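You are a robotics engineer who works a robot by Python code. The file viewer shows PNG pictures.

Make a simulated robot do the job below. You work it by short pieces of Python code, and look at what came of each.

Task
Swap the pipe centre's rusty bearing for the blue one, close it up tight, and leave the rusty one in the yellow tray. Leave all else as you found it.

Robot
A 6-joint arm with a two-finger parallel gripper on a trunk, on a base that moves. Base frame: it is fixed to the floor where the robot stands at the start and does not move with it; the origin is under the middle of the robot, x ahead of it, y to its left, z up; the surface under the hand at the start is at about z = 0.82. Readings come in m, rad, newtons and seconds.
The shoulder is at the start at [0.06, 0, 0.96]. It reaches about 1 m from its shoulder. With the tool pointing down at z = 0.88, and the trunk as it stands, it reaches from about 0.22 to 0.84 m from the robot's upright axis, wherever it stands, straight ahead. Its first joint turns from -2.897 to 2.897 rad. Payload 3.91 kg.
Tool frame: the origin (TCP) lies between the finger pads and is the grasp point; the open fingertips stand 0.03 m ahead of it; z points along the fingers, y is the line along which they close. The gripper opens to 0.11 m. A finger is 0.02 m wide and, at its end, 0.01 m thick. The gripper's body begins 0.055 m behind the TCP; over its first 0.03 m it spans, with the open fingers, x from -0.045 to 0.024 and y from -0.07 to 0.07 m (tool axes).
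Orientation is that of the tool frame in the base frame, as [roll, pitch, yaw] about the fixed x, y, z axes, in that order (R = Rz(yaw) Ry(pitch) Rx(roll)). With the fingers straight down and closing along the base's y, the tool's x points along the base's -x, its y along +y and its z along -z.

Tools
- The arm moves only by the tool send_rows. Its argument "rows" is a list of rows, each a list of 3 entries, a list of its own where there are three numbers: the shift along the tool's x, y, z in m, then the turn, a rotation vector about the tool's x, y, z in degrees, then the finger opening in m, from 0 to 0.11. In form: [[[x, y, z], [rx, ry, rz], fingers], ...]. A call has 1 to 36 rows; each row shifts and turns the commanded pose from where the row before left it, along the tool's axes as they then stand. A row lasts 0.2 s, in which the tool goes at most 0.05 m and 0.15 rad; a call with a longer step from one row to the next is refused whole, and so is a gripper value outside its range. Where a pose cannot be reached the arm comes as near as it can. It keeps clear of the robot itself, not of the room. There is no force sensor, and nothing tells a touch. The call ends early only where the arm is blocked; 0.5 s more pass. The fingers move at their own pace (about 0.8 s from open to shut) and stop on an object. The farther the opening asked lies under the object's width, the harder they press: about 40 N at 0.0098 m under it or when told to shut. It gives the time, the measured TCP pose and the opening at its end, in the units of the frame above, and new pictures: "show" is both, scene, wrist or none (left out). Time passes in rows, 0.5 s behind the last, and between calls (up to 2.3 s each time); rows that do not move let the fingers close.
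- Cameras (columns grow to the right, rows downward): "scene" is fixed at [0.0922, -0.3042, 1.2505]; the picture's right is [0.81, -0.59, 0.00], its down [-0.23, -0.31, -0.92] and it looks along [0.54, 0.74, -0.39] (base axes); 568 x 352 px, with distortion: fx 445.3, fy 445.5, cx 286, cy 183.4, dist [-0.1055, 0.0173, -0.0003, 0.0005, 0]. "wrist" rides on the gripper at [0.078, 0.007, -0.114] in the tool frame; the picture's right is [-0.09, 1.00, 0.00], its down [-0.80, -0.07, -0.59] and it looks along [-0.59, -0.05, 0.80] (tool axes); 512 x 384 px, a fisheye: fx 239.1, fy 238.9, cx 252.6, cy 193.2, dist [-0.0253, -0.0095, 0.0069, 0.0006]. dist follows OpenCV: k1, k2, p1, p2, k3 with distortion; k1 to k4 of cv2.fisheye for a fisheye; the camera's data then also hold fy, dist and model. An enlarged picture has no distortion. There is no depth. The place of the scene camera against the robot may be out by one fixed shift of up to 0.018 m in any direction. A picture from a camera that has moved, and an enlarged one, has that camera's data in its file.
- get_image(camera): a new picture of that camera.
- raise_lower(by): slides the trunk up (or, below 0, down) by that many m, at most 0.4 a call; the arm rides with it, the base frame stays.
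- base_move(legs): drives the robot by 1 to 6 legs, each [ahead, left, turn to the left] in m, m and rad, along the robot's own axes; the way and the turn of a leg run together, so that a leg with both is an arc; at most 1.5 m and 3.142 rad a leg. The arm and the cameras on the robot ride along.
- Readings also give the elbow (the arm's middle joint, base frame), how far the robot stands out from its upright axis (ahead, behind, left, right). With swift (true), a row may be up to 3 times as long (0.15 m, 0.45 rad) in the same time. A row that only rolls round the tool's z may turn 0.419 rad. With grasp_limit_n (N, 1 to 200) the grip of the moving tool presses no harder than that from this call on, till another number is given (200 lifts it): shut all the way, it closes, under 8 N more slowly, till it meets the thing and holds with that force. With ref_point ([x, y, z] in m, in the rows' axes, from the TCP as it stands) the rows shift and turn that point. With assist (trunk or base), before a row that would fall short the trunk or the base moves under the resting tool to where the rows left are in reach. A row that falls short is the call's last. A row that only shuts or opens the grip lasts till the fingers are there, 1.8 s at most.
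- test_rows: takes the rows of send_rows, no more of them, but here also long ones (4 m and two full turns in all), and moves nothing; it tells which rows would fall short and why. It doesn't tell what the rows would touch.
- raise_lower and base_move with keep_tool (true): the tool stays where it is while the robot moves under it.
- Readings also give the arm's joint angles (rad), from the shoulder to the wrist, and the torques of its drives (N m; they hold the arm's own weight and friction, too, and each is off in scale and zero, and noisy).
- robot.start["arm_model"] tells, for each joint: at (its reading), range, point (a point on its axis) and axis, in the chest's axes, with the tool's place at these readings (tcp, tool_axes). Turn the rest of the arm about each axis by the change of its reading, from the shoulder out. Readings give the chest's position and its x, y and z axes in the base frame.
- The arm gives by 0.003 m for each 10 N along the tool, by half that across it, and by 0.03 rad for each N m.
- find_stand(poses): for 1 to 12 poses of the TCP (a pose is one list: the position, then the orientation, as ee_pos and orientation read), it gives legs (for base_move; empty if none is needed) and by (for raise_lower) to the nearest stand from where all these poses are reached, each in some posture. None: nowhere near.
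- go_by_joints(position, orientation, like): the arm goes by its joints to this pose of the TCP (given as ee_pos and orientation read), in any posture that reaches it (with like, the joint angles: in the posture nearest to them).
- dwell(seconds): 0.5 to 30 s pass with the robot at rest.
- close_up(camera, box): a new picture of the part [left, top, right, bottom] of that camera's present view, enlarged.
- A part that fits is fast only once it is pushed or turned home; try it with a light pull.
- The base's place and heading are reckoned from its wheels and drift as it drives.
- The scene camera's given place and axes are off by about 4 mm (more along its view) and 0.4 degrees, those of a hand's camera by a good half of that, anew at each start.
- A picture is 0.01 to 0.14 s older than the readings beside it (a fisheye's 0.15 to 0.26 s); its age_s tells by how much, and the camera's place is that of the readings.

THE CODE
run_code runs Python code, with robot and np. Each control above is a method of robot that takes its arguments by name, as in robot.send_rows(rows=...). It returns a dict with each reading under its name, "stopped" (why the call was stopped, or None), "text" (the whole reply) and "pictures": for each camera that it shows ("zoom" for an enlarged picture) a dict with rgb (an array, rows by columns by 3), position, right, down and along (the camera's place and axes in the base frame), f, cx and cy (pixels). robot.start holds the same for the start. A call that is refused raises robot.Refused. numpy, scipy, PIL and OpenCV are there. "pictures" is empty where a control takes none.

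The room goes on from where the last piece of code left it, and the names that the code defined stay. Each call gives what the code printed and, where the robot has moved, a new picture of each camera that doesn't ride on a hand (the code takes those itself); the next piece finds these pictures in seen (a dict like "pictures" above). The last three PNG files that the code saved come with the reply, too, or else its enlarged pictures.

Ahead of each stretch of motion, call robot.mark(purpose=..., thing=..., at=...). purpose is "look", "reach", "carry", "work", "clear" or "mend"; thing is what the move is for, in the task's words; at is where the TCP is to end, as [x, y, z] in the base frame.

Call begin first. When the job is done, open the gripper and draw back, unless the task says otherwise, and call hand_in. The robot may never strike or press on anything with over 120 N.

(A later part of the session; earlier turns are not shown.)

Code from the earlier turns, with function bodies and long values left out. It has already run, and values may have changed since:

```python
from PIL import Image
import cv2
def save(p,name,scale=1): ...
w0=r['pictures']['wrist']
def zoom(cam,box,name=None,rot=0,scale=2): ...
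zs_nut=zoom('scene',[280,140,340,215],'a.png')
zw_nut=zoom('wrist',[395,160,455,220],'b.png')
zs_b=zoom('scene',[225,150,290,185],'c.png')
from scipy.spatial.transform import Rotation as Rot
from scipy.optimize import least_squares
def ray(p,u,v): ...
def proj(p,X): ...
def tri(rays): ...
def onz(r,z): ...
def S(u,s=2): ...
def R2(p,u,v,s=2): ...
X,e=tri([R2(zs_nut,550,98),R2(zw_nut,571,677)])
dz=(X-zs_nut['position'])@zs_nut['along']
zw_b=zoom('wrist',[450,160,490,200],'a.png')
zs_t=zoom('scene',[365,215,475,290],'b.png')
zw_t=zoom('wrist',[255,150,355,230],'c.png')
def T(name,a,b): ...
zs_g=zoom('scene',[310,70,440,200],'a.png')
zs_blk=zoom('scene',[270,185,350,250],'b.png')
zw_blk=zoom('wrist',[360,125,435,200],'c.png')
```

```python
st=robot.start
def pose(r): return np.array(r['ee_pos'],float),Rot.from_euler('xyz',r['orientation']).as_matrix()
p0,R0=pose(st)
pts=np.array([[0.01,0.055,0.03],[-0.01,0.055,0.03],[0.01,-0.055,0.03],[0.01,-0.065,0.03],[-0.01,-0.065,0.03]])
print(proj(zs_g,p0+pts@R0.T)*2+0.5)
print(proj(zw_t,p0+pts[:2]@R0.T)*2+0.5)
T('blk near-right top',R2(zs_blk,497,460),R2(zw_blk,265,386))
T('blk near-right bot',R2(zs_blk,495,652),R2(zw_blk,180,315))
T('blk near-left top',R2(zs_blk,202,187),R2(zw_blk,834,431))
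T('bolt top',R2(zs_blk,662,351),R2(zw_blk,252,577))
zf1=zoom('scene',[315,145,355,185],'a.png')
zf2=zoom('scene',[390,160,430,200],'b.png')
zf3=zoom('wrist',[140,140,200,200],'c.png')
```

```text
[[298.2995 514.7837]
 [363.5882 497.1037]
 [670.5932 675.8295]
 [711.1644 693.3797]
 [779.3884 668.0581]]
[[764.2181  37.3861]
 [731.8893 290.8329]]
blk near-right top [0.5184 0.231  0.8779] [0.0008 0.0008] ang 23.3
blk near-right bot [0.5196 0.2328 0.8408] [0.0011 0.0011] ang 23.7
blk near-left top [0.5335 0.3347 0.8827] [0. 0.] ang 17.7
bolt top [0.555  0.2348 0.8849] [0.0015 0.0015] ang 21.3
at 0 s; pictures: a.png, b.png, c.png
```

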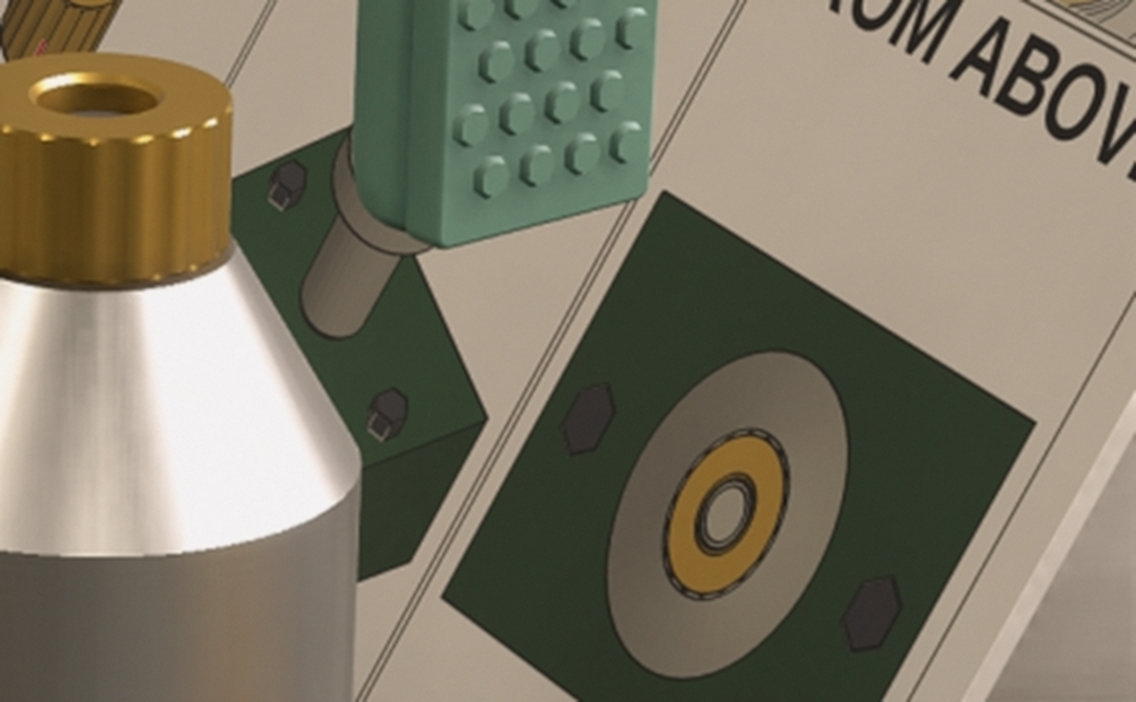

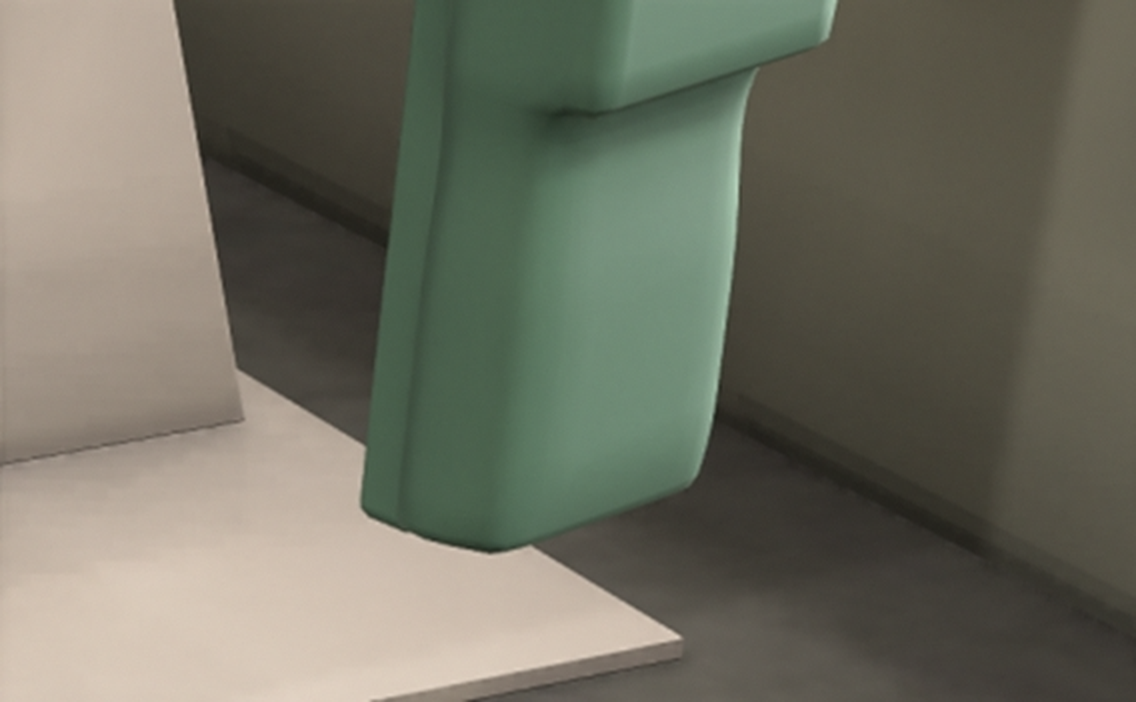

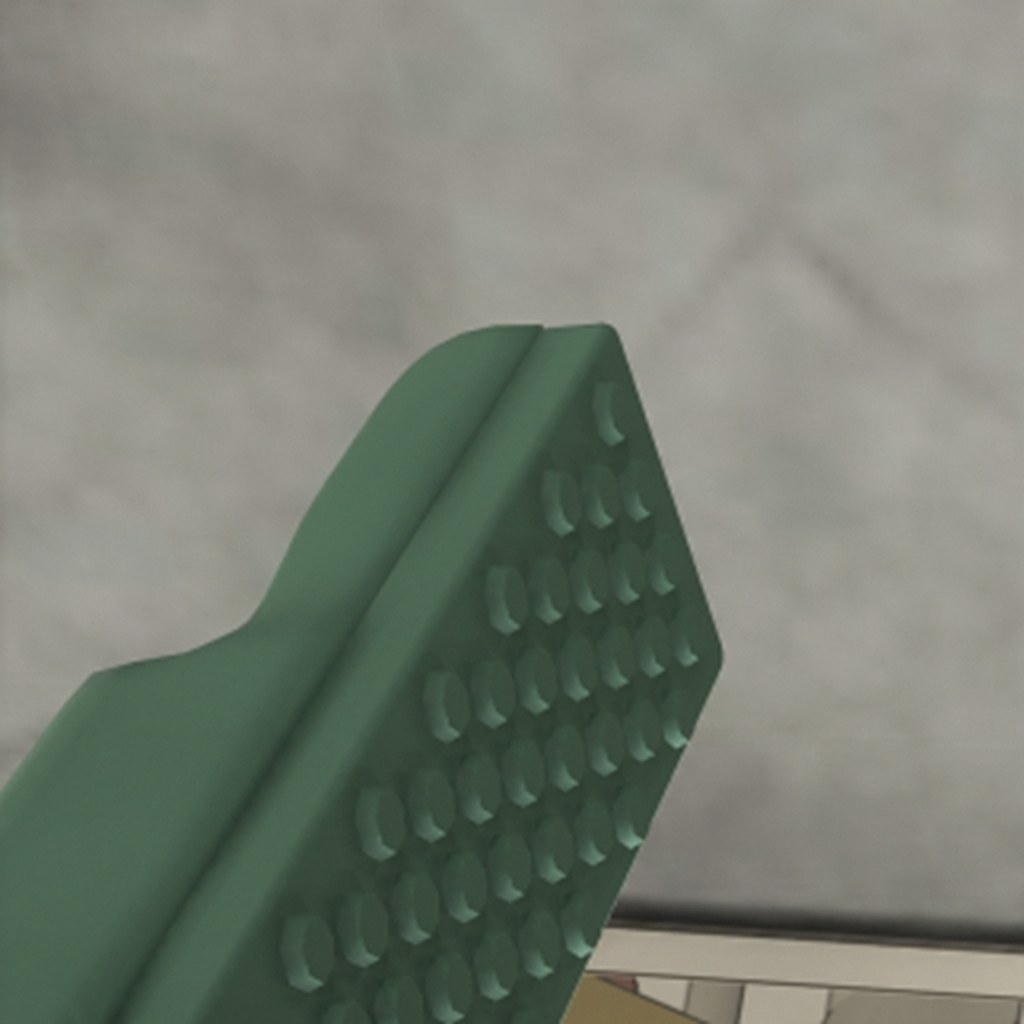

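```python
for nm,u,v,z in [('wall foot',818,5,0),('wall foot',795,165,0),('table edge',480,129,.82),('table edge',770,178,.82),('table edge',200,148,.82),('table corner',1010,280,.82),('card foot L',947,416,.82),('card foot R',780,396,.82),('card2 foot',512,404,.82)]:
    print(nm,onz(R2(w0,u,v),z))
print('bearing',onz(R2(zw_b,480,572),0.842),'nut',onz(R2(zw_nut,571,677),0.992))
print('tray',[onz(R2(zw_t,u,v),0.845) for u,v in [(180,420),(825,475),(125,765)]])
o=[np.pi,0,np.pi]
P=[[0.65,0.60,0.865]+o,[0.65,0.60,1.0]+o,[0.564,0.28,1.1]+o,[0.564,0.28,0.95]+o,[0.66,0.11,0.87]+o]
print(robot.find_stand(poses=P)['text'])
```

```text
wall foot [0.0472 0.9002 0.    ]
wall foot [0.55   0.8244 0.    ]
table edge [0.3939 0.005  0.82  ]
table edge [0.4359 0.256  0.82  ]
table edge [ 0.3538 -0.2473  0.82  ]
table corner [0.5173 0.7437 0.82  ]
card foot L [0.7662 0.7118 0.82  ]
card foot R [0.6856 0.3196 0.82  ]
card2 foot [0.6669 0.0076 0.82  ]
bearing [0.6477 0.5997 0.842 ] nut [0.5624 0.2802 0.992 ]
tray [array([0.5996, 0.0459, 0.845 ]), array([0.6235, 0.1708, 0.845 ]), array([0.6873, 0.0311, 0.845 ])]
legs: [[0.15, 0.225, 0.0]]
by: 0.0
at 0 s; pictures: scene
```

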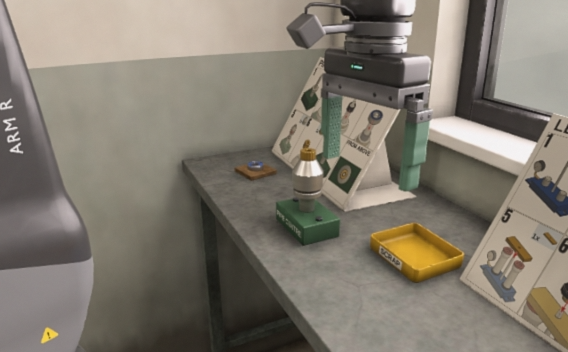

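```python
robot.mark(purpose='reach',thing="pipe centre's nut",at=[0.498,0.241,1.091])
r=robot.base_move(legs=[[0.06,0.22,0.0]]); print(r['text']); last=r
r=robot.get_image(camera='wrist'); w1=r['pictures']['wrist']; save(w1,'w1.png',2)
print({k:v for k,v in w1.items() if k!='rgb'})
s1=last['pictures']['scene']; print({k:v for k,v in s1.items() if k!='rgb'})
```

```text
time: 2.0
ee_pos: [0.499, 0.2406, 1.09]
orientation: [3.142, -0.001, -3.141]
grip_width: 0.1098
joint angles: [-0.23, 0.168, 0.0, 1.534, 0.0, 1.442, 0.23]
joint torques: [-0.37, -9.11, 0.46, -12.01, -1.03, -0.07, -0.04]
elbow: [0.1417, 0.2234, 1.3905]
trunk travel left (down, up): [-0.375, 0.165]
robot x, y, heading: [0.0607, 0.2168, -0.0]
stands out: [0.483, 0.28, 0.28, 0.28]
chest position: [0.061, 0.2205, 0.9595]
chest axes: [[1.0, -0.0008, -0.0004], [0.0008, 1.0, -0.0002], [0.0004, 0.0002, 1.0]]
{'position': array([0.4223, 0.2478, 1.2044]), 'right': array([ 0.088 ,  0.9962, -0.0011]), 'down': array([ 0.8012, -0.0701,  0.5942]), 'along': array([ 0.5918, -0.0532, -0.8043]), 'f': 239.1, 'cx': 252.6, 'cy': 193.2, 'fy': 238.9, 'dist': array([-0.0253, -0.0095,  0.0069,  0.0006]), 'model': 'fisheye', 'age_s': 0.245}
{'position': array([ 0.0922, -0.3042,  1.2505]), 'right': array([ 0.8086, -0.5884,  0.    ]), 'down': array([-0.2291, -0.3148, -0.9211]), 'along': array([ 0.542 ,  0.7448, -0.3893]), 'f': 445.3, 'cx': 286.0, 'cy': 183.4, 'fy': 445.5, 'dist': array([-0.1055,  0.0173, -0.0003,  0.0005,  0.    ]), 'model': 'radial', 'age_s': 0.026}
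at 2 s; pictures: scene, w1.png
```

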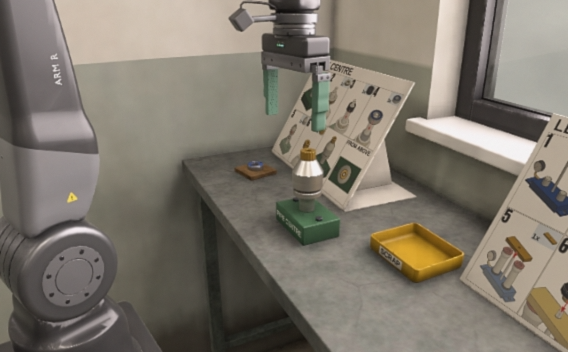

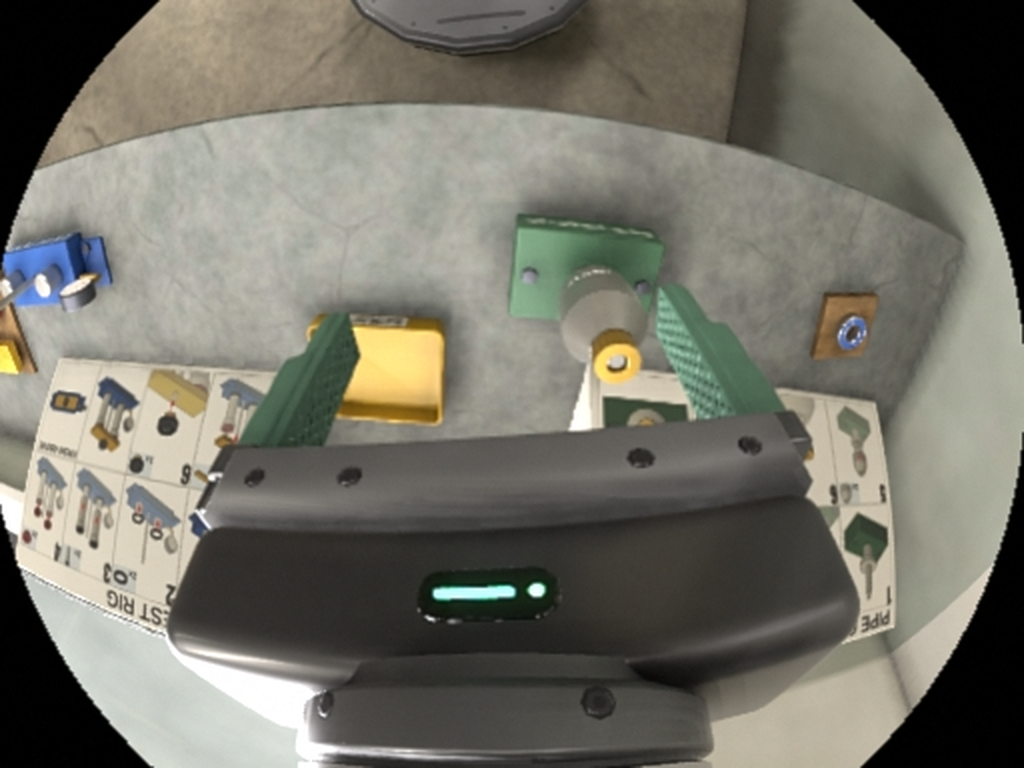

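```python
r=robot.get_image(camera='wrist'); print(r['text']); print(r.keys())
zw1_n=zoom('wrist',[250,100,345,195],'a.png'); print({k:v for k,v in zw1_n.items() if k!='rgb'})
zw1_b=zoom('wrist',[400,140,445,185],'b.png')
zs_card=zoom('scene',[300,55,420,150],'c.png')
```

```text
taken
dict_keys(['stopped', 'text', 'taken', 'pictures'])
{'position': array([0.4223, 0.2478, 1.2044]), 'right': array([ 0.088 ,  0.9962, -0.0011]), 'down': array([ 0.8012, -0.0701,  0.5942]), 'along': array([ 0.5918, -0.0532, -0.8043]), 'f': 1144.6, 'cx': 13.6, 'cy': 502.9, 'age_s': 0.245}
at 2 s; pictures: a.png, b.png, c.png
```

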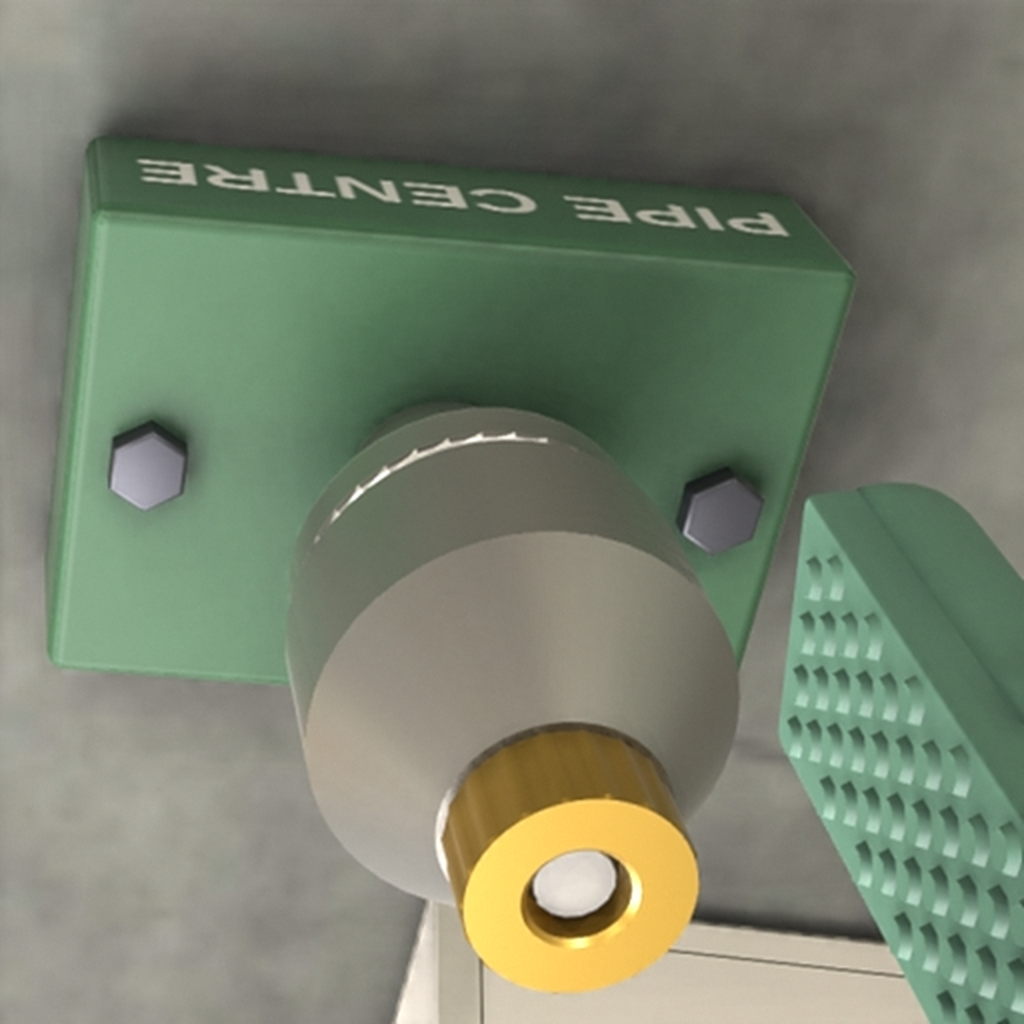

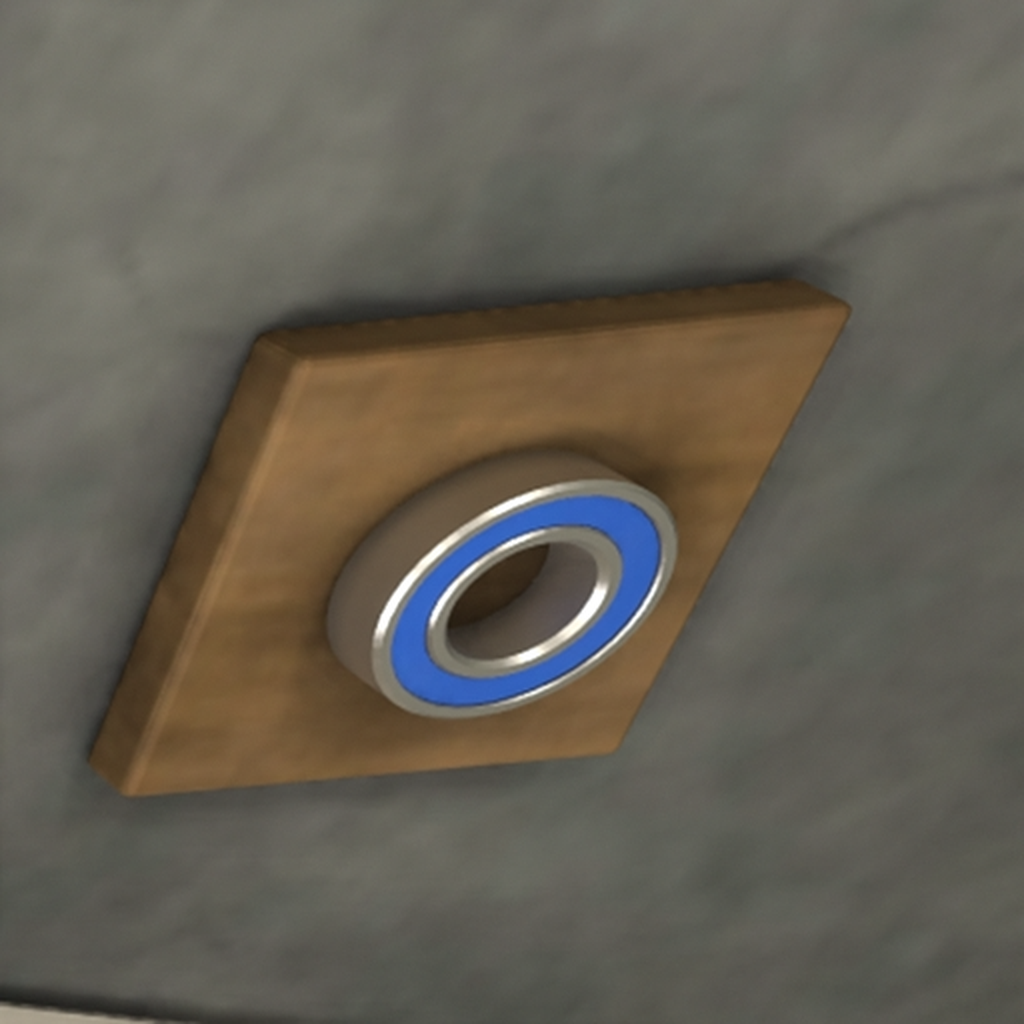

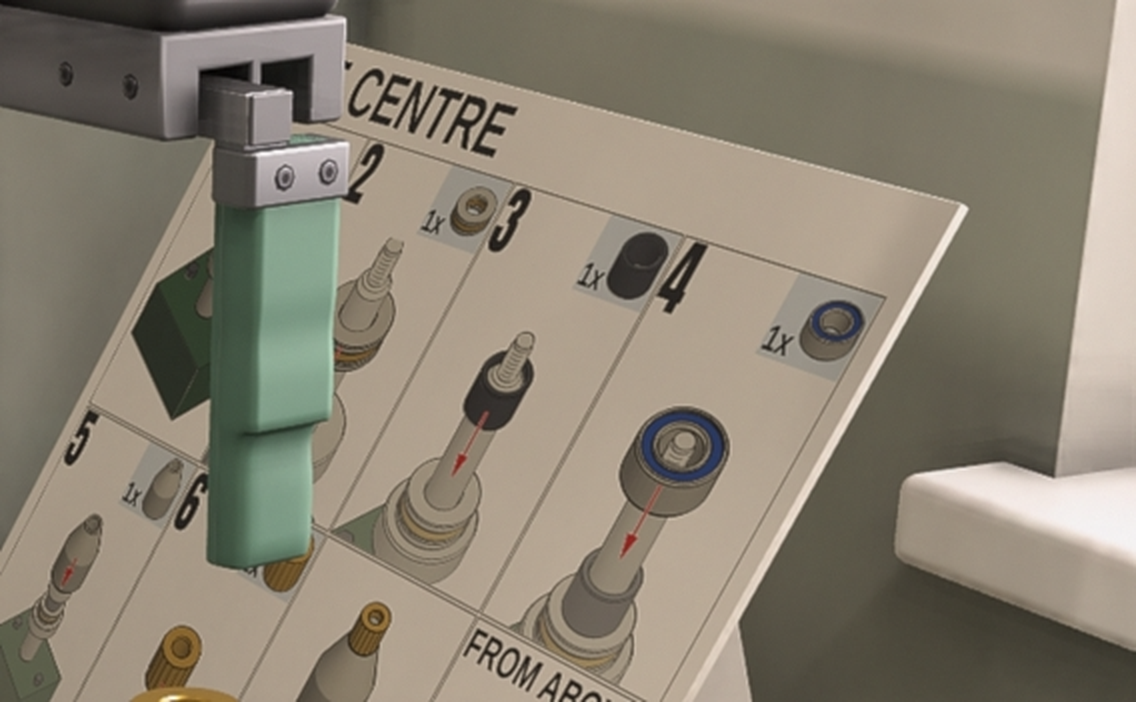

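```python
T('nut top',R2(zw1_n,581,896),R2(zw_nut,571,677))
T('nut top s',R2(zw1_n,581,896),R2(zs_nut,550,98))
T('bolt top',R2(zw1_n,148,473),R2(zw_blk,252,577))
T('blk nr top',R2(zw1_n,99,212),R2(zw_blk,265,386))
T('blk nr bot',R2(zw1_n,90,140),R2(zw_blk,180,315))
T('blk nl top',R2(zw1_n,855,272),R2(zw_blk,834,431))
T('bearing',R2(zw1_b,525,599),R2(zw_b,480,572))
T('board nr top',R2(zw1_b,302,362),R2(zw_b,350,415))
T('board nr bot',R2(zw1_b,258,337),R2(zw_b,305,395))
T('board nl top',R2(zw1_b,851,307),R2(zw_b,733,381))
T('board fr top',R2(zw1_b,127,796),R2(zw_b,145,694))
zf4=zoom('scene',[260,85,335,140],'a.png')
p1,R1=pose(last)
print(proj(zf4,p1+pts@R1.T)*2+0.5)
zs_n2=zoom('scene',[288,142,330,200],'b.png')
zw1_t=zoom('wrist',[145,145,235,225],'c.png')
```

```text
nut top [0.5794 0.3004 0.9751] [0.0008 0.0008] ang 30.9
nut top s [0.5747 0.2959 0.989 ] [0.0036 0.0036] ang 43.3
bolt top [0.5721 0.2538 0.8569] [0.0012 0.0012] ang 29.1
blk nr top [0.5323 0.2488 0.85  ] [0.001 0.001] ang 30.2
blk nr bot [0.5314 0.2482 0.8145] [0.0011 0.0011] ang 28.3
blk nl top [0.5516 0.3649 0.851 ] [0.0009 0.0009] ang 23.7
bearing [0.6519 0.6058 0.8383] [0.0011 0.0011] ang 12.1
board nr top [0.6152 0.5671 0.825 ] [0.0012 0.0012] ang 13.7
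board nr bot [0.6151 0.5666 0.8156] [0.0012 0.0012] ang 13.7
board nl top [0.6127 0.6437 0.8263] [0.0011 0.0011] ang 11.4
board fr top [0.6921 0.5675 0.8269] [0.0011 0.0011] ang 13.1
[[176.2845 453.8734]
 [301.7078 431.035 ]
 [703.0733 651.5943]
 [757.5817 672.053 ]
 [890.4531 642.5073]]
at 2 s; pictures: a.png, b.png, c.png
```

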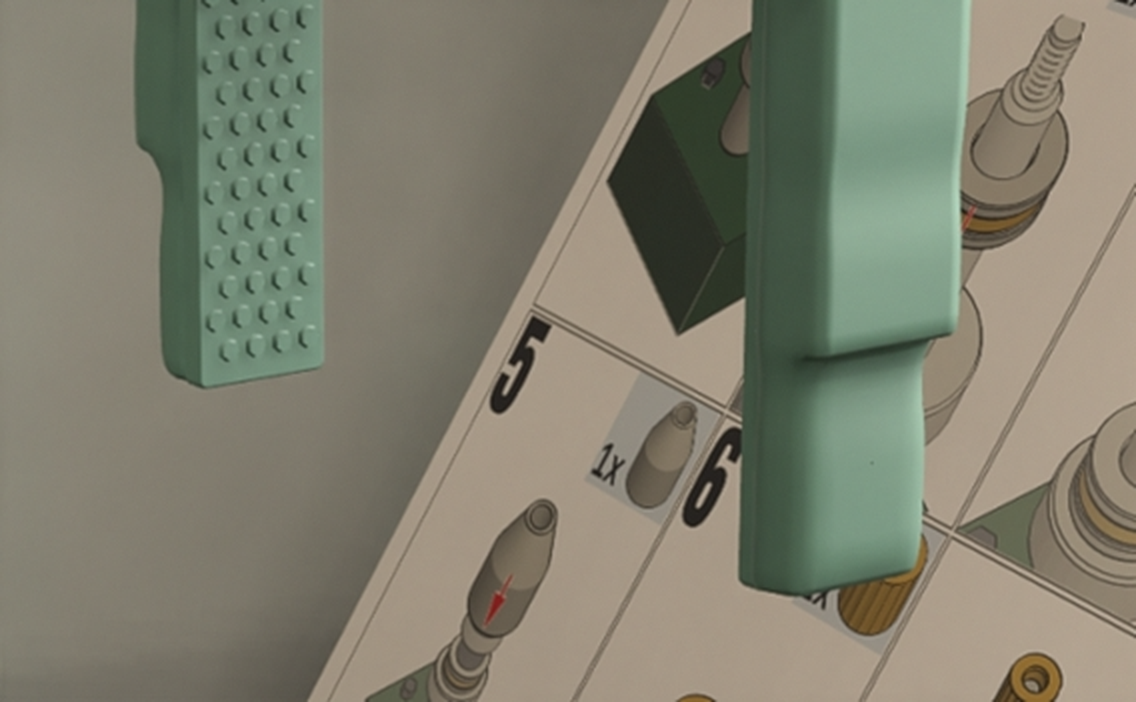

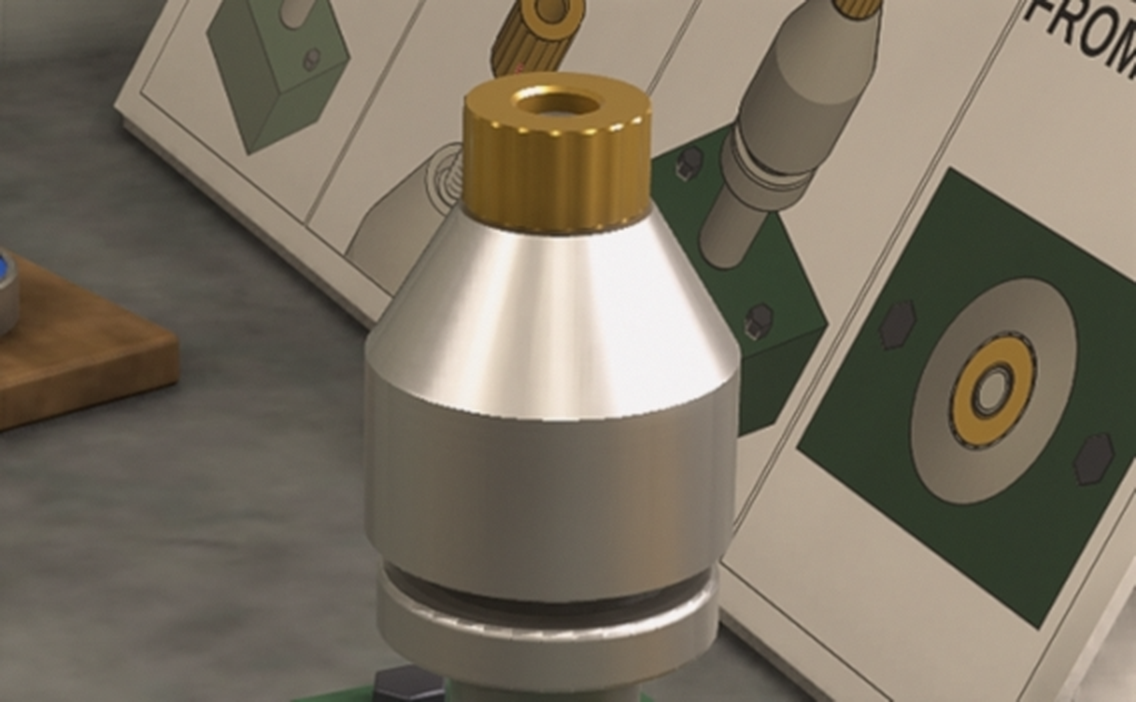

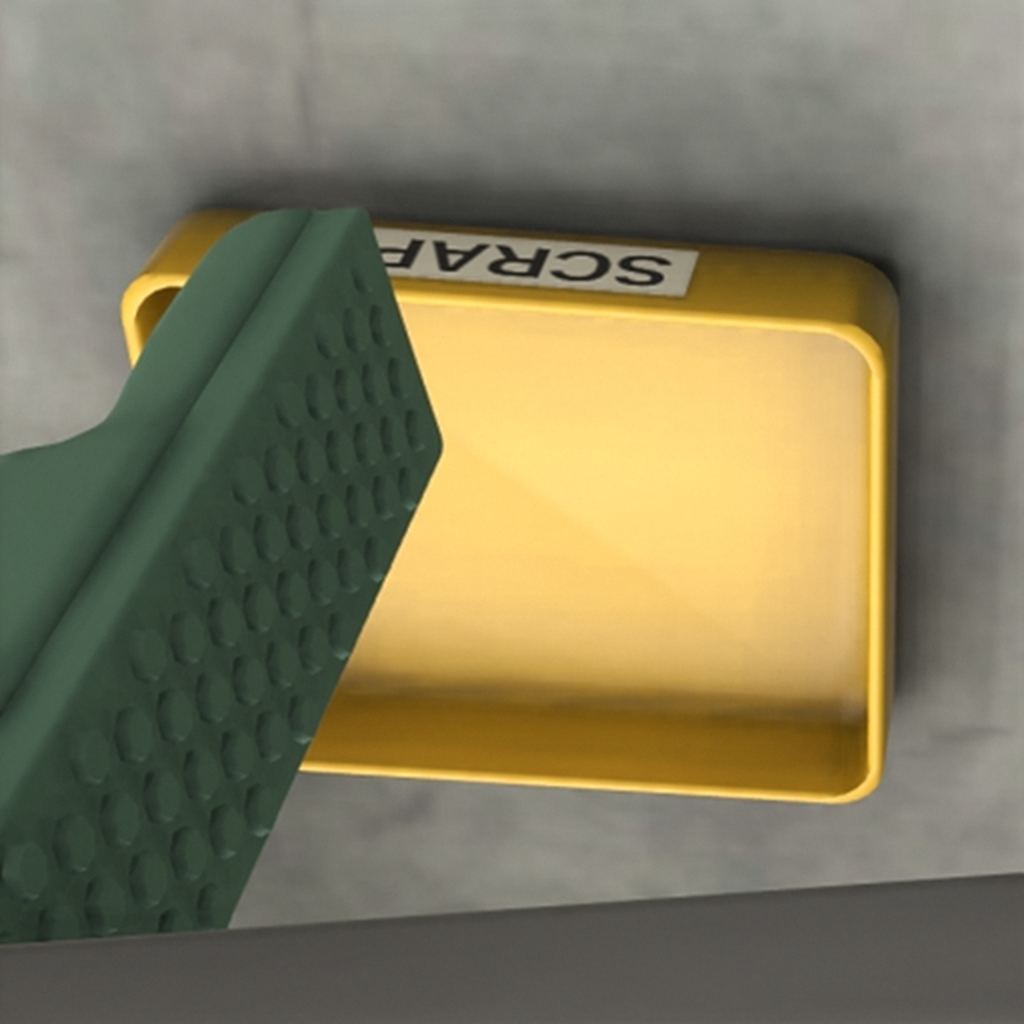

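```python
class BA:
    def __init__(s): s.views={}; s.obs=[]; s.pts={}
    def view(s,name,r,epoch=1): s.views[name]=dict(p=pose(r)[0],R=pose(r)[1],w=r['grip_width'],epoch=epoch)
    def add(s,pt,view,pic,u,v,sig=2.0,scale=2):
        cam='scene' if np.linalg.norm(np.array(pic['position'])-[0.0922,-0.3042,1.2505])<1e-3 else 'wrist'
        o,d=R2(pic,u,v,scale)
        s.obs.append(dict(pt=pt,view=view,cam=cam,o=o,d=d,sig=sig/scale/pic['f']))
        if isinstance(pt,str) and pt not in s.pts: s.pts[pt]=None
    def unpack(s,x):
        s.sc=x[0:6]; s.he=x[6:12]; s.b0=x[12:15]; s.fg=x[15:18]; i=18
        s.dv={}
        for k in s.views: s.dv[k]=x[i:i+6]; i+=6
        for k in s.pts: s.pts[k]=x[i:i+3]; i+=3
    def toolpose(s,k):
        v=s.views[k]; p=v['p']+s.dv[k][:3]; R=Rot.from_rotvec(s.dv[k][3:]).as_matrix()@v['R']
        if v['epoch']==0:
            Q=Rot.from_rotvec([0,0,s.b0[2]]).as_matrix(); p=Q@p+[s.b0[0],s.b0[1],0]; R=Q@R
        return p,R
    def fix(s,cam,o,d,view=None,r=None):
        if cam=='scene': return o+s.sc[:3],Rot.from_rotvec(s.sc[3:]).apply(d)
        if view is not None: v=s.views[view]; p_,R_=v['p'],v['R']; p,R=s.toolpose(view)
        else: p_,R_=pose(r); p,R=p_,R_
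        ol=R_.T@(o-p_)+s.he[:3]; dl=Rot.from_rotvec(s.he[3:]).apply(R_.T@d)
        return p+R@ol,R@dl
    def res(s,x):
        s.unpack(x); out=[]
        for ob in s.obs:
            o,d=s.fix(ob['cam'],ob['o'],ob['d'],ob['view'])
            if isinstance(ob['pt'],str): X=s.pts[ob['pt']]
            else:
                p,R=s.toolpose(ob['view']); a,b=ob['pt']
                X=p+R@np.array([a*(0.01+s.fg[0]),b*(s.views[ob['view']]['w']/2+s.fg[1]),0.03+s.fg[2]])
            e=(X-o)/np.linalg.norm(X-o); a1=np.cross(d,[0,0,1.]); a1/=np.linalg.norm(a1); a2=np.cross(d,a1)
            out+=[e@a1/ob['sig'],e@a2/ob['sig']]
        s.nob=len(out)
        out+=list(s.sc[:3]/0.011)+list(s.sc[3:]/0.006)+list(s.he[:3]/0.002)+list(s.he[3:]/0.004)+list(s.b0/[0.005,0.005,0.005])+list(s.fg/[0.0005,0.0007,0.0015])
        for k in s.views: out+=list(s.dv[k][:3]/0.0006)+list(s.dv[k][3:]/0.0015)
        return np.array(out)
    def solve(s,show=True):
        x0=[0.]*(18+6*len(s.views))
        for k in s.pts: x0+=list(tri([(o['o'],o['d']) for o in s.obs if o['pt']==k])[0])
        r=least_squares(s.res,np.array(x0),x_scale=0.001); f=s.res(r.x)
        sd=np.sqrt(np.diag(np.linalg.inv(r.jac.T@r.jac)))
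        if show:
            print('rms',np.sqrt(np.mean(f[:s.nob]**2)).round(2),'scene',s.sc,'he',s.he,'b0',s.b0,'fg',s.fg)
            i=18+6*len(s.views)
            for k in s.pts: print(k,s.pts[k],'+-',(sd[i:i+3]*1000).round(1)); i+=3
            for j,ob in enumerate(s.obs):
                if np.hypot(*f[2*j:2*j+2])>2.5: print('  big',ob['pt'],ob['view'],ob['cam'],f[2*j:2*j+2])
            print({k:(v*1000).round(1) for k,v in s.dv.items()})
ba=BA(); ba.view('v0',st,0); ba.view('v1',last)
A=ba.add
A('nut','v0',zw_nut,571,677); A('nut','v1',zw1_n,581,896); A('nut','v1',zs_n2,557,101)
A('bolt','v0',zw_blk,252,577);A('bolt','v1',zw1_n,148,473);A('bolt','v1',zs_blk,662,351)
A('bolt2','v1',zw1_n,722,519);A('bolt2','v1',zs_blk,414,143,3)
A('bnrt','v0',zw_blk,265,386,4);A('bnrt','v1',zw1_n,99,212,4);A('bnrt','v1',zs_blk,497,460,4)
A('bnrb','v0',zw_blk,180,315,4);A('bnrb','v1',zw1_n,90,140,4);A('bnrb','v1',zs_blk,495,652,4)
A('bnlt','v0',zw_blk,834,431,4);A('bnlt','v1',zw1_n,855,272,4);A('bnlt','v1',zs_blk,202,187,4)
A('blue','v0',zw_b,480,572,3);A('blue','v1',zw1_b,525,599,3);A('blue','v1',zs_b,533,295)
A('wnrt','v0',zw_b,350,415,4);A('wnrt','v1',zw1_b,302,362,4);A('wnrt','v1',zs_b,457,517,4)
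A('wnrb','v0',zw_b,305,395,4);A('wnrb','v1',zw1_b,258,337,4);A('wnrb','v1',zs_b,457,579,4)
A('wnlt','v0',zw_b,733,381,4);A('wnlt','v1',zw1_b,851,307,4);A('wnlt','v1',zs_b,167,356,4)
A('wfrt','v0',zw_b,145,694,4);A('wfrt','v1',zw1_b,127,796,4);A('wfrt','v1',zs_b,905,392,4)
A('Stop','v0',zw_t,660,436);A('Stop','v1',zw1_t,685,297);A('Stop','v1',zs_t,188,277)
A('Sbot','v0',zw_t,643,392);A('Sbot','v1',zw1_t,699,251);A('Sbot','v1',zs_t,181,347)
A('Ptop','v0',zw_t,358,415);A('Ptop','v1',zs_t,391,431)
# fingertips (sign of tool x, sign of tool y)
A((1,1),'v0',zf1,443,249,3);A((-1,1),'v0',zf1,648,197,3);A((1,-1),'v0',zf2,360,511,3)
A((1,1),'v1',zf4,204,389,3);A((-1,1),'v1',zf4,325,367,3);A((1,-1),'v1',zf4,738,583,3)
A((1,1),'v1',zw1_n,806,495,3);A((-1,1),'v1',zw1_n,779,744,3);A((1,-1),'v1',zw1_t,366,207,3);A((-1,-1),'v1',zw1_t,444,447,3)
ba.solve()
```

```text
rms 0.36 scene [ 0.0047  0.0072 -0.007  -0.0033  0.0049  0.0039] he [ 0.0027  0.0004 -0.0017 -0.0022 -0.0002  0.0037] b0 [ 0.0019  0.0047 -0.0011] fg [-0.0004  0.0001  0.0008]
nut [0.5758 0.2998 0.9805] +- [1.  0.9 1.8]
bolt [0.5676 0.2539 0.8655] +- [1.2 0.9 2.5]
bolt2 [0.5839 0.345  0.8656] +- [1.4 1.3 2.6]
bnrt [0.5283 0.2491 0.8593] +- [1.2 1.  2.6]
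bnrb [0.528  0.2487 0.8231] +- [1.2 1.1 2.9]
bnlt [0.5481 0.3633 0.8593] +- [1.4 1.6 2.8]
blue [0.6502 0.6034 0.844 ] +- [2.5 4.  3.2]
wnrt [0.6133 0.565  0.831 ] +- [2.2 3.7 3.3]
wnrb [0.6129 0.5646 0.8218] +- [2.2 3.7 3.4]
wnlt [0.6115 0.6427 0.8311] +- [2.5 4.7 3.5]
wfrt [0.6904 0.5665 0.8314] +- [2.9 3.9 3.5]
Stop [0.6129 0.1427 0.8445] +- [1.4 1.2 2.7]
Sbot [0.6125 0.1427 0.8293] +- [1.5 1.2 2.8]
Ptop [0.6017 0.0841 0.8457] +- [1.6 1.6 2.7]
{'v0': array([ 0. ,  0.1, -0.5, -0.7, -0.7, -0.3]), 'v1': array([-0. , -0.1,  0.5,  0.2,  0.6,  0. ])}
at 2 s; pictures: none, as the robot has not moved
```

```python
def is_scene(pic): return np.linalg.norm(np.array(pic['position'])-[0.0922,-0.3042,1.2505])<1e-3
def cpic(pic,r=None,view=None):
    q=dict(pic); cam='scene' if is_scene(pic) else 'wrist'
    for k in ('right','down','along'):
        q['position'],q[k]=ba.fix(cam,np.array(pic['position']),np.array(pic[k]),view=view,r=r)
    return q
def circ(c,rad,z,n=90):
    t=np.linspace(0,2*np.pi,n); return np.stack([c[0]+rad*np.cos(t),c[1]+rad*np.sin(t),np.full(n,z)],1)
def overlay(q,curves,name,scale=2):
    im=np.array(Image.fromarray(q['rgb']).resize((q['rgb'].shape[1]*scale,q['rgb'].shape[0]*scale),Image.LANCZOS))
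    for C in curves:
        for u,v in (proj(q,C)+0.5)*scale-0.5:
            if abs(u)<5000 and abs(v)<5000: cv2.circle(im,(int(round(u)),int(round(v))),1,(255,0,0),-1)
    Image.fromarray(im).save(name)
def front(q,c,rad,u,v):
    # height of a point seen on the near side of a cylinder of radius rad about c
    o,d=R2(q,u,v); w=o[:2]-c[:2]; a=d[:2]@d[:2]; b=2*w@d[:2]; cc=w@w-rad**2
    t=(-b-np.sqrt(b*b-4*a*cc))/(2*a); return (o+t*d)[2]
def width(q,c,u1,u2,v):
    out=[]
    for u in (u1,u2):
        o,d=R2(q,u,v); n=np.array([d[1],-d[0]]);n/=np.linalg.norm(n); out.append((o[:2]-c[:2])@n)
    return out[1]-out[0],(out[0]+out[1])/2
C=ba.pts['nut'].copy(); q=cpic(zs_n2)
print('nut',width(q,C,463,651,160),'cone',width(q,C,365,739,440),'collar',width(q,C,378,719,610))
print('nut top',front(q,C,0.014,557,131),'nut bottom',front(q,C,0.014,557,234),'cone shoulder',front(q,C,0.028,553,420),'cone bottom',front(q,C,0.028,551,601),'collar top',front(q,C,0.026,550,640),'collar bot',front(q,C,0.026,550,691))
qb=cpic(zs_b); B=ba.pts['blue']; print('blue',width(qb,B,391,676,330),front(qb,B,0.02,533,348),front(qb,B,0.02,533,414),'bore',width(qb,B,462,602,296))
overlay(q,[circ(C,0.014,C[2]),circ(C,0.014,0.9645),circ(C,0.028,0.940)],'a.png')
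overlay(cpic(zw1_n,view='v1'),[circ(C,0.014,C[2]),circ(C,0.014,0.9645),circ(C,0.028,0.940)],'b.png')
```

```text
nut (np.float64(0.02820772909335006), np.float64(0.00047919759080626914)) cone (np.float64(0.05733060890461096), np.float64(0.00046855291453553813)) collar (np.float64(0.05299202058417263), np.float64(0.0004246197141715216))
nut top 0.9808511666574845 nut bottom 0.9646988279654347 cone shoulder 0.9406174655285682 cone bottom 0.9112862527730878 collar top 0.903934273454895 collar bot 0.8954394157775817
blue (np.float64(0.04129689545441066), np.float64(3.112356370226811e-05)) 0.84351868168494 0.833396455765 bore (np.float64(0.02025146828795274), np.float64(-5.554066665129729e-05))
at 2 s; pictures: a.png, b.png
```

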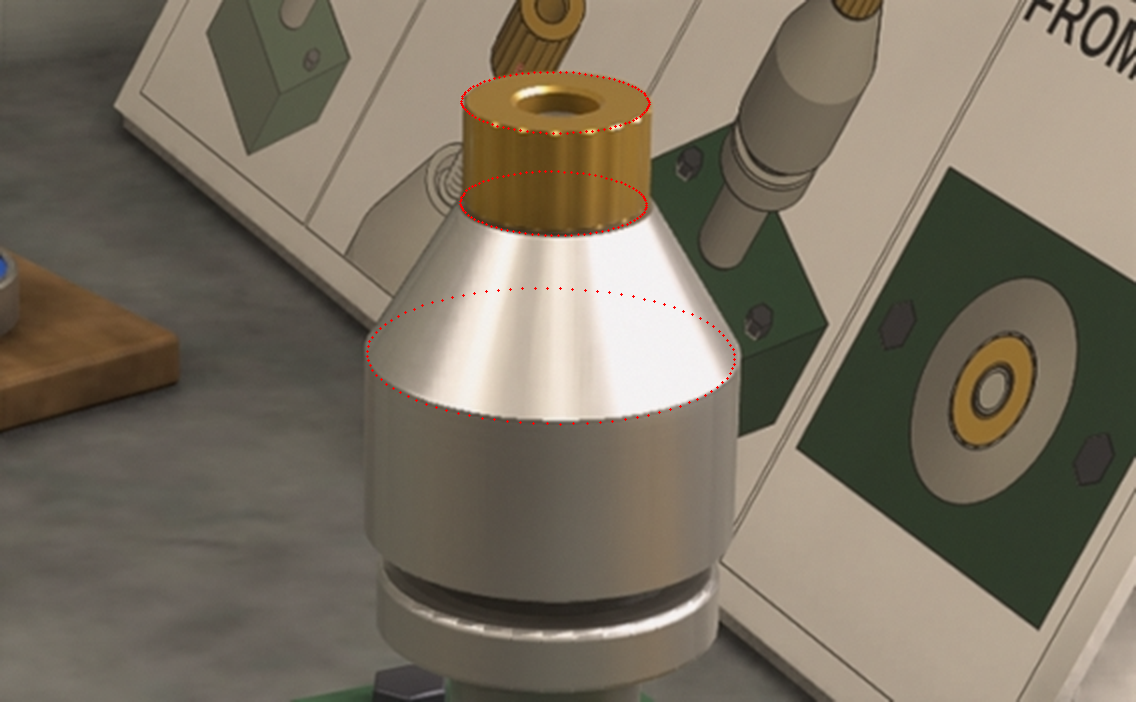

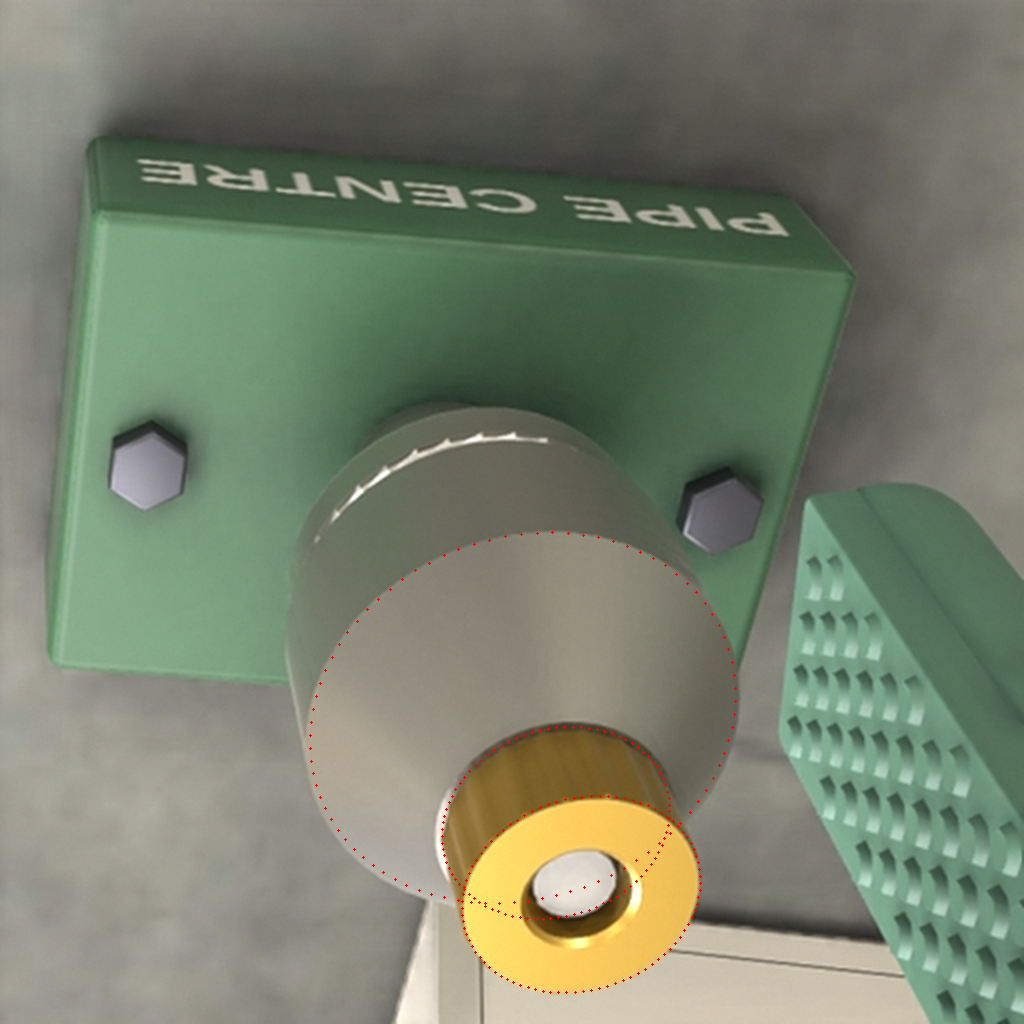

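```python
RD=np.diag([-1.,1.,-1.])
def Rpsi(deg): return Rot.from_euler('z',deg,degrees=True).as_matrix()@RD
cmd=dict(p=np.array([0.4990,0.2410,1.0905]),psi=0.0,g=0.11)
log=[]
def mkrows(path):
    p,psi=cmd['p'].copy(),cmd['psi']; rows=[]
    for P,ps,g in path:
        d=Rpsi(psi).T@(np.array(P)-p)
        rows.append([[float(round(x,6)) for x in d],[0.,0.,float(round(-(ps-psi),4))],float(g)])
        p,psi=np.array(P,float),ps
    return rows
def psi_of(r):
    R=pose(r)[1]@RD.T; return np.degrees(np.arctan2(R[1,0],R[0,0]))
def send(path,**kw):
    global last
    for i in range(0,len(path),36):
        ch=path[i:i+36]
        r=robot.send_rows(rows=mkrows(ch),**kw); last=r
        cmd.update(p=np.array(ch[-1][0],float),psi=ch[-1][1],g=ch[-1][2])
        e=pose(r)[0]-cmd['p']; dpsi=(psi_of(r)-cmd['psi']+180)%360-180
        tilt=np.degrees(pose(r)[1][:2,2])
        log.append((cmd['p'].copy(),cmd['psi'],r))
        print('t',r['time'],'pos',r['ee_pos'],'err mm',(e*1000).round(1),'psi',round(cmd['psi'],1),'dpsi',round(dpsi,2),'tilt',tilt.round(2),'grip',r['grip_width'],'stopped',r['stopped'])
        print('   q',r['joint angles'],'tau',r['joint torques'],'chest',r['chest position'])
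        if r['stopped']: print(r['text']); break
    return r
def ease(n,a=0.25):
    # trapezoid speed profile, n steps
    t=(np.arange(n)+0.5)/n; v=np.minimum(1,np.minimum(t,1-t)/a+0.15); s=np.cumsum(v); return s/s[-1]
def line(P,psi=None,g=None,n=None,start=None,vmax=0.03,wmax=8.3,a=0.25,gramp=False):
    p0,ps0,g0=start if start is not None else (cmd['p'],cmd['psi'],cmd['g'])
    p0=np.array(p0,float);P=np.array(P,float); psi=ps0 if psi is None else psi; g=g0 if g is None else g
    if n is None:
        n=1
        while True:
            ds=np.diff(np.r_[0,ease(n,a)]).max()
            if ds*np.linalg.norm(P-p0)<=vmax and ds*abs(psi-ps0)<=wmax: break
            n+=1
    return [(p0+s*(P-p0),ps0+s*(psi-ps0),g) for s in ease(n,a)]
def hold(n,g=None,start=None):
    p0,ps0,g0=start if start is not None else (cmd['p'],cmd['psi'],cmd['g'])
    return [(np.array(p0),ps0,g0 if g is None else g)]*n
tgt=[C[0],C[1],1.020]
path=line(tgt,psi=-155,g=0.05,a=0.12)
# keep high until over the nut
n=len(path); s=ease(n,0.12)
path=[(np.r_[cmd['p'][:2]+(np.array(tgt[:2])-cmd['p'][:2])*np.sin(min(1,si*1.15)*np.pi/2),cmd['p'][2]+(tgt[2]-cmd['p'][2])*si**1.5],ps,g) for (P,ps,g),si in zip(path,s)]
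print(n,robot.test_rows(rows=mkrows(path))['text'])
robot.mark(purpose='reach',thing="pipe centre's nut",at=[float(x) for x in tgt])
r=send(path); v2=r
w2=robot.get_image(camera='wrist')['pictures']['wrist']; save(w2,'w2.png',2)
```

```text
21 every row is in reach
t 6.7 pos [0.5756, 0.2985, 1.0191] err mm [-0.2 -1.3 -0.9] psi -155.0 dpsi 0.55 tilt [-0.11  0.37] grip 0.0498 stopped None
   q [-0.311, 0.408, 0.0, 1.447, 0.007, 1.285, 3.007] tau [-0.08, -13.82, 0.47, -12.07, -1.14, -0.09, 0.08] chest [0.0615, 0.2207, 0.9595]
at 7 s; pictures: scene, w2.png
```

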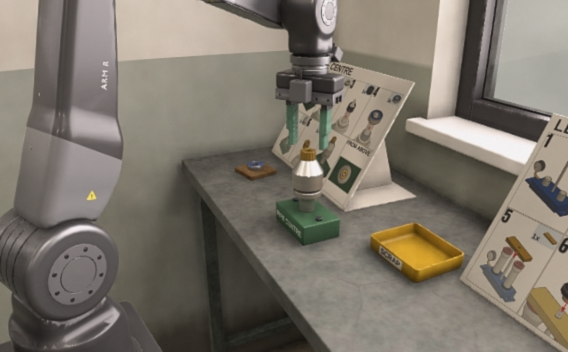

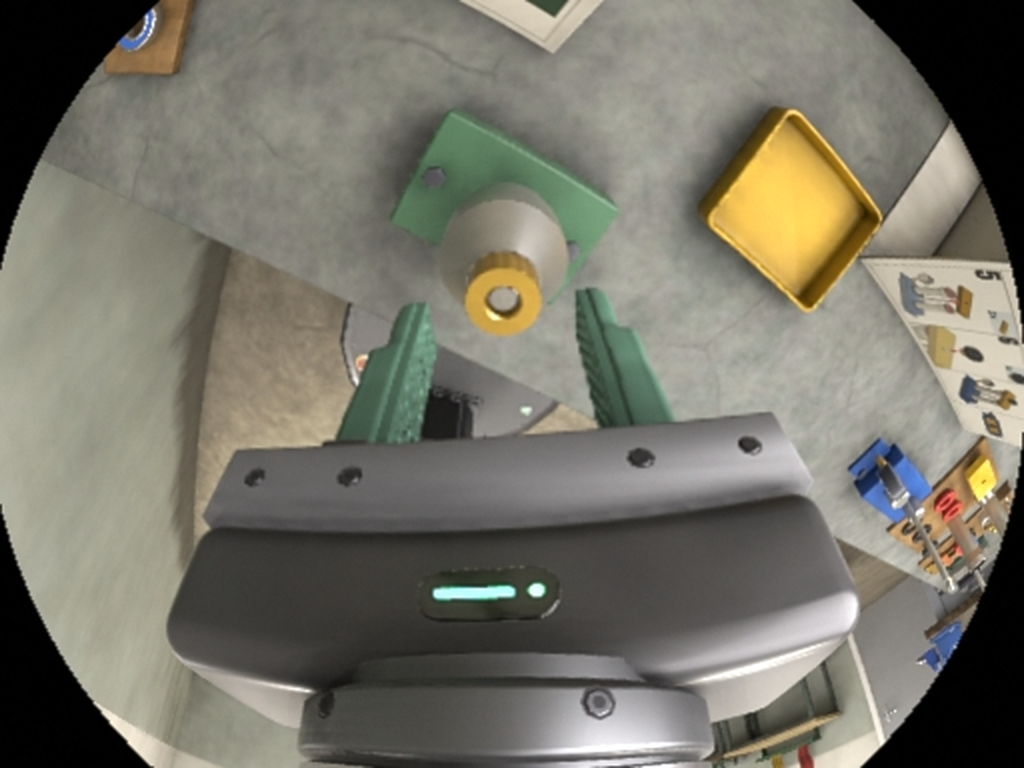

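```python
zw2=zoom('wrist',[195,75,315,195],'a.png')
zs2=zoom('scene',[283,125,337,180],'b.png')
ba.view('v2',v2)
overlay(cpic(zw2,r=v2),[circ(C,0.014,C[2]),circ(C,0.014,0.9645),circ(C,0.028,0.940)],'c.png')
```

```text
at 7 s; pictures: a.png, b.png, c.png
```

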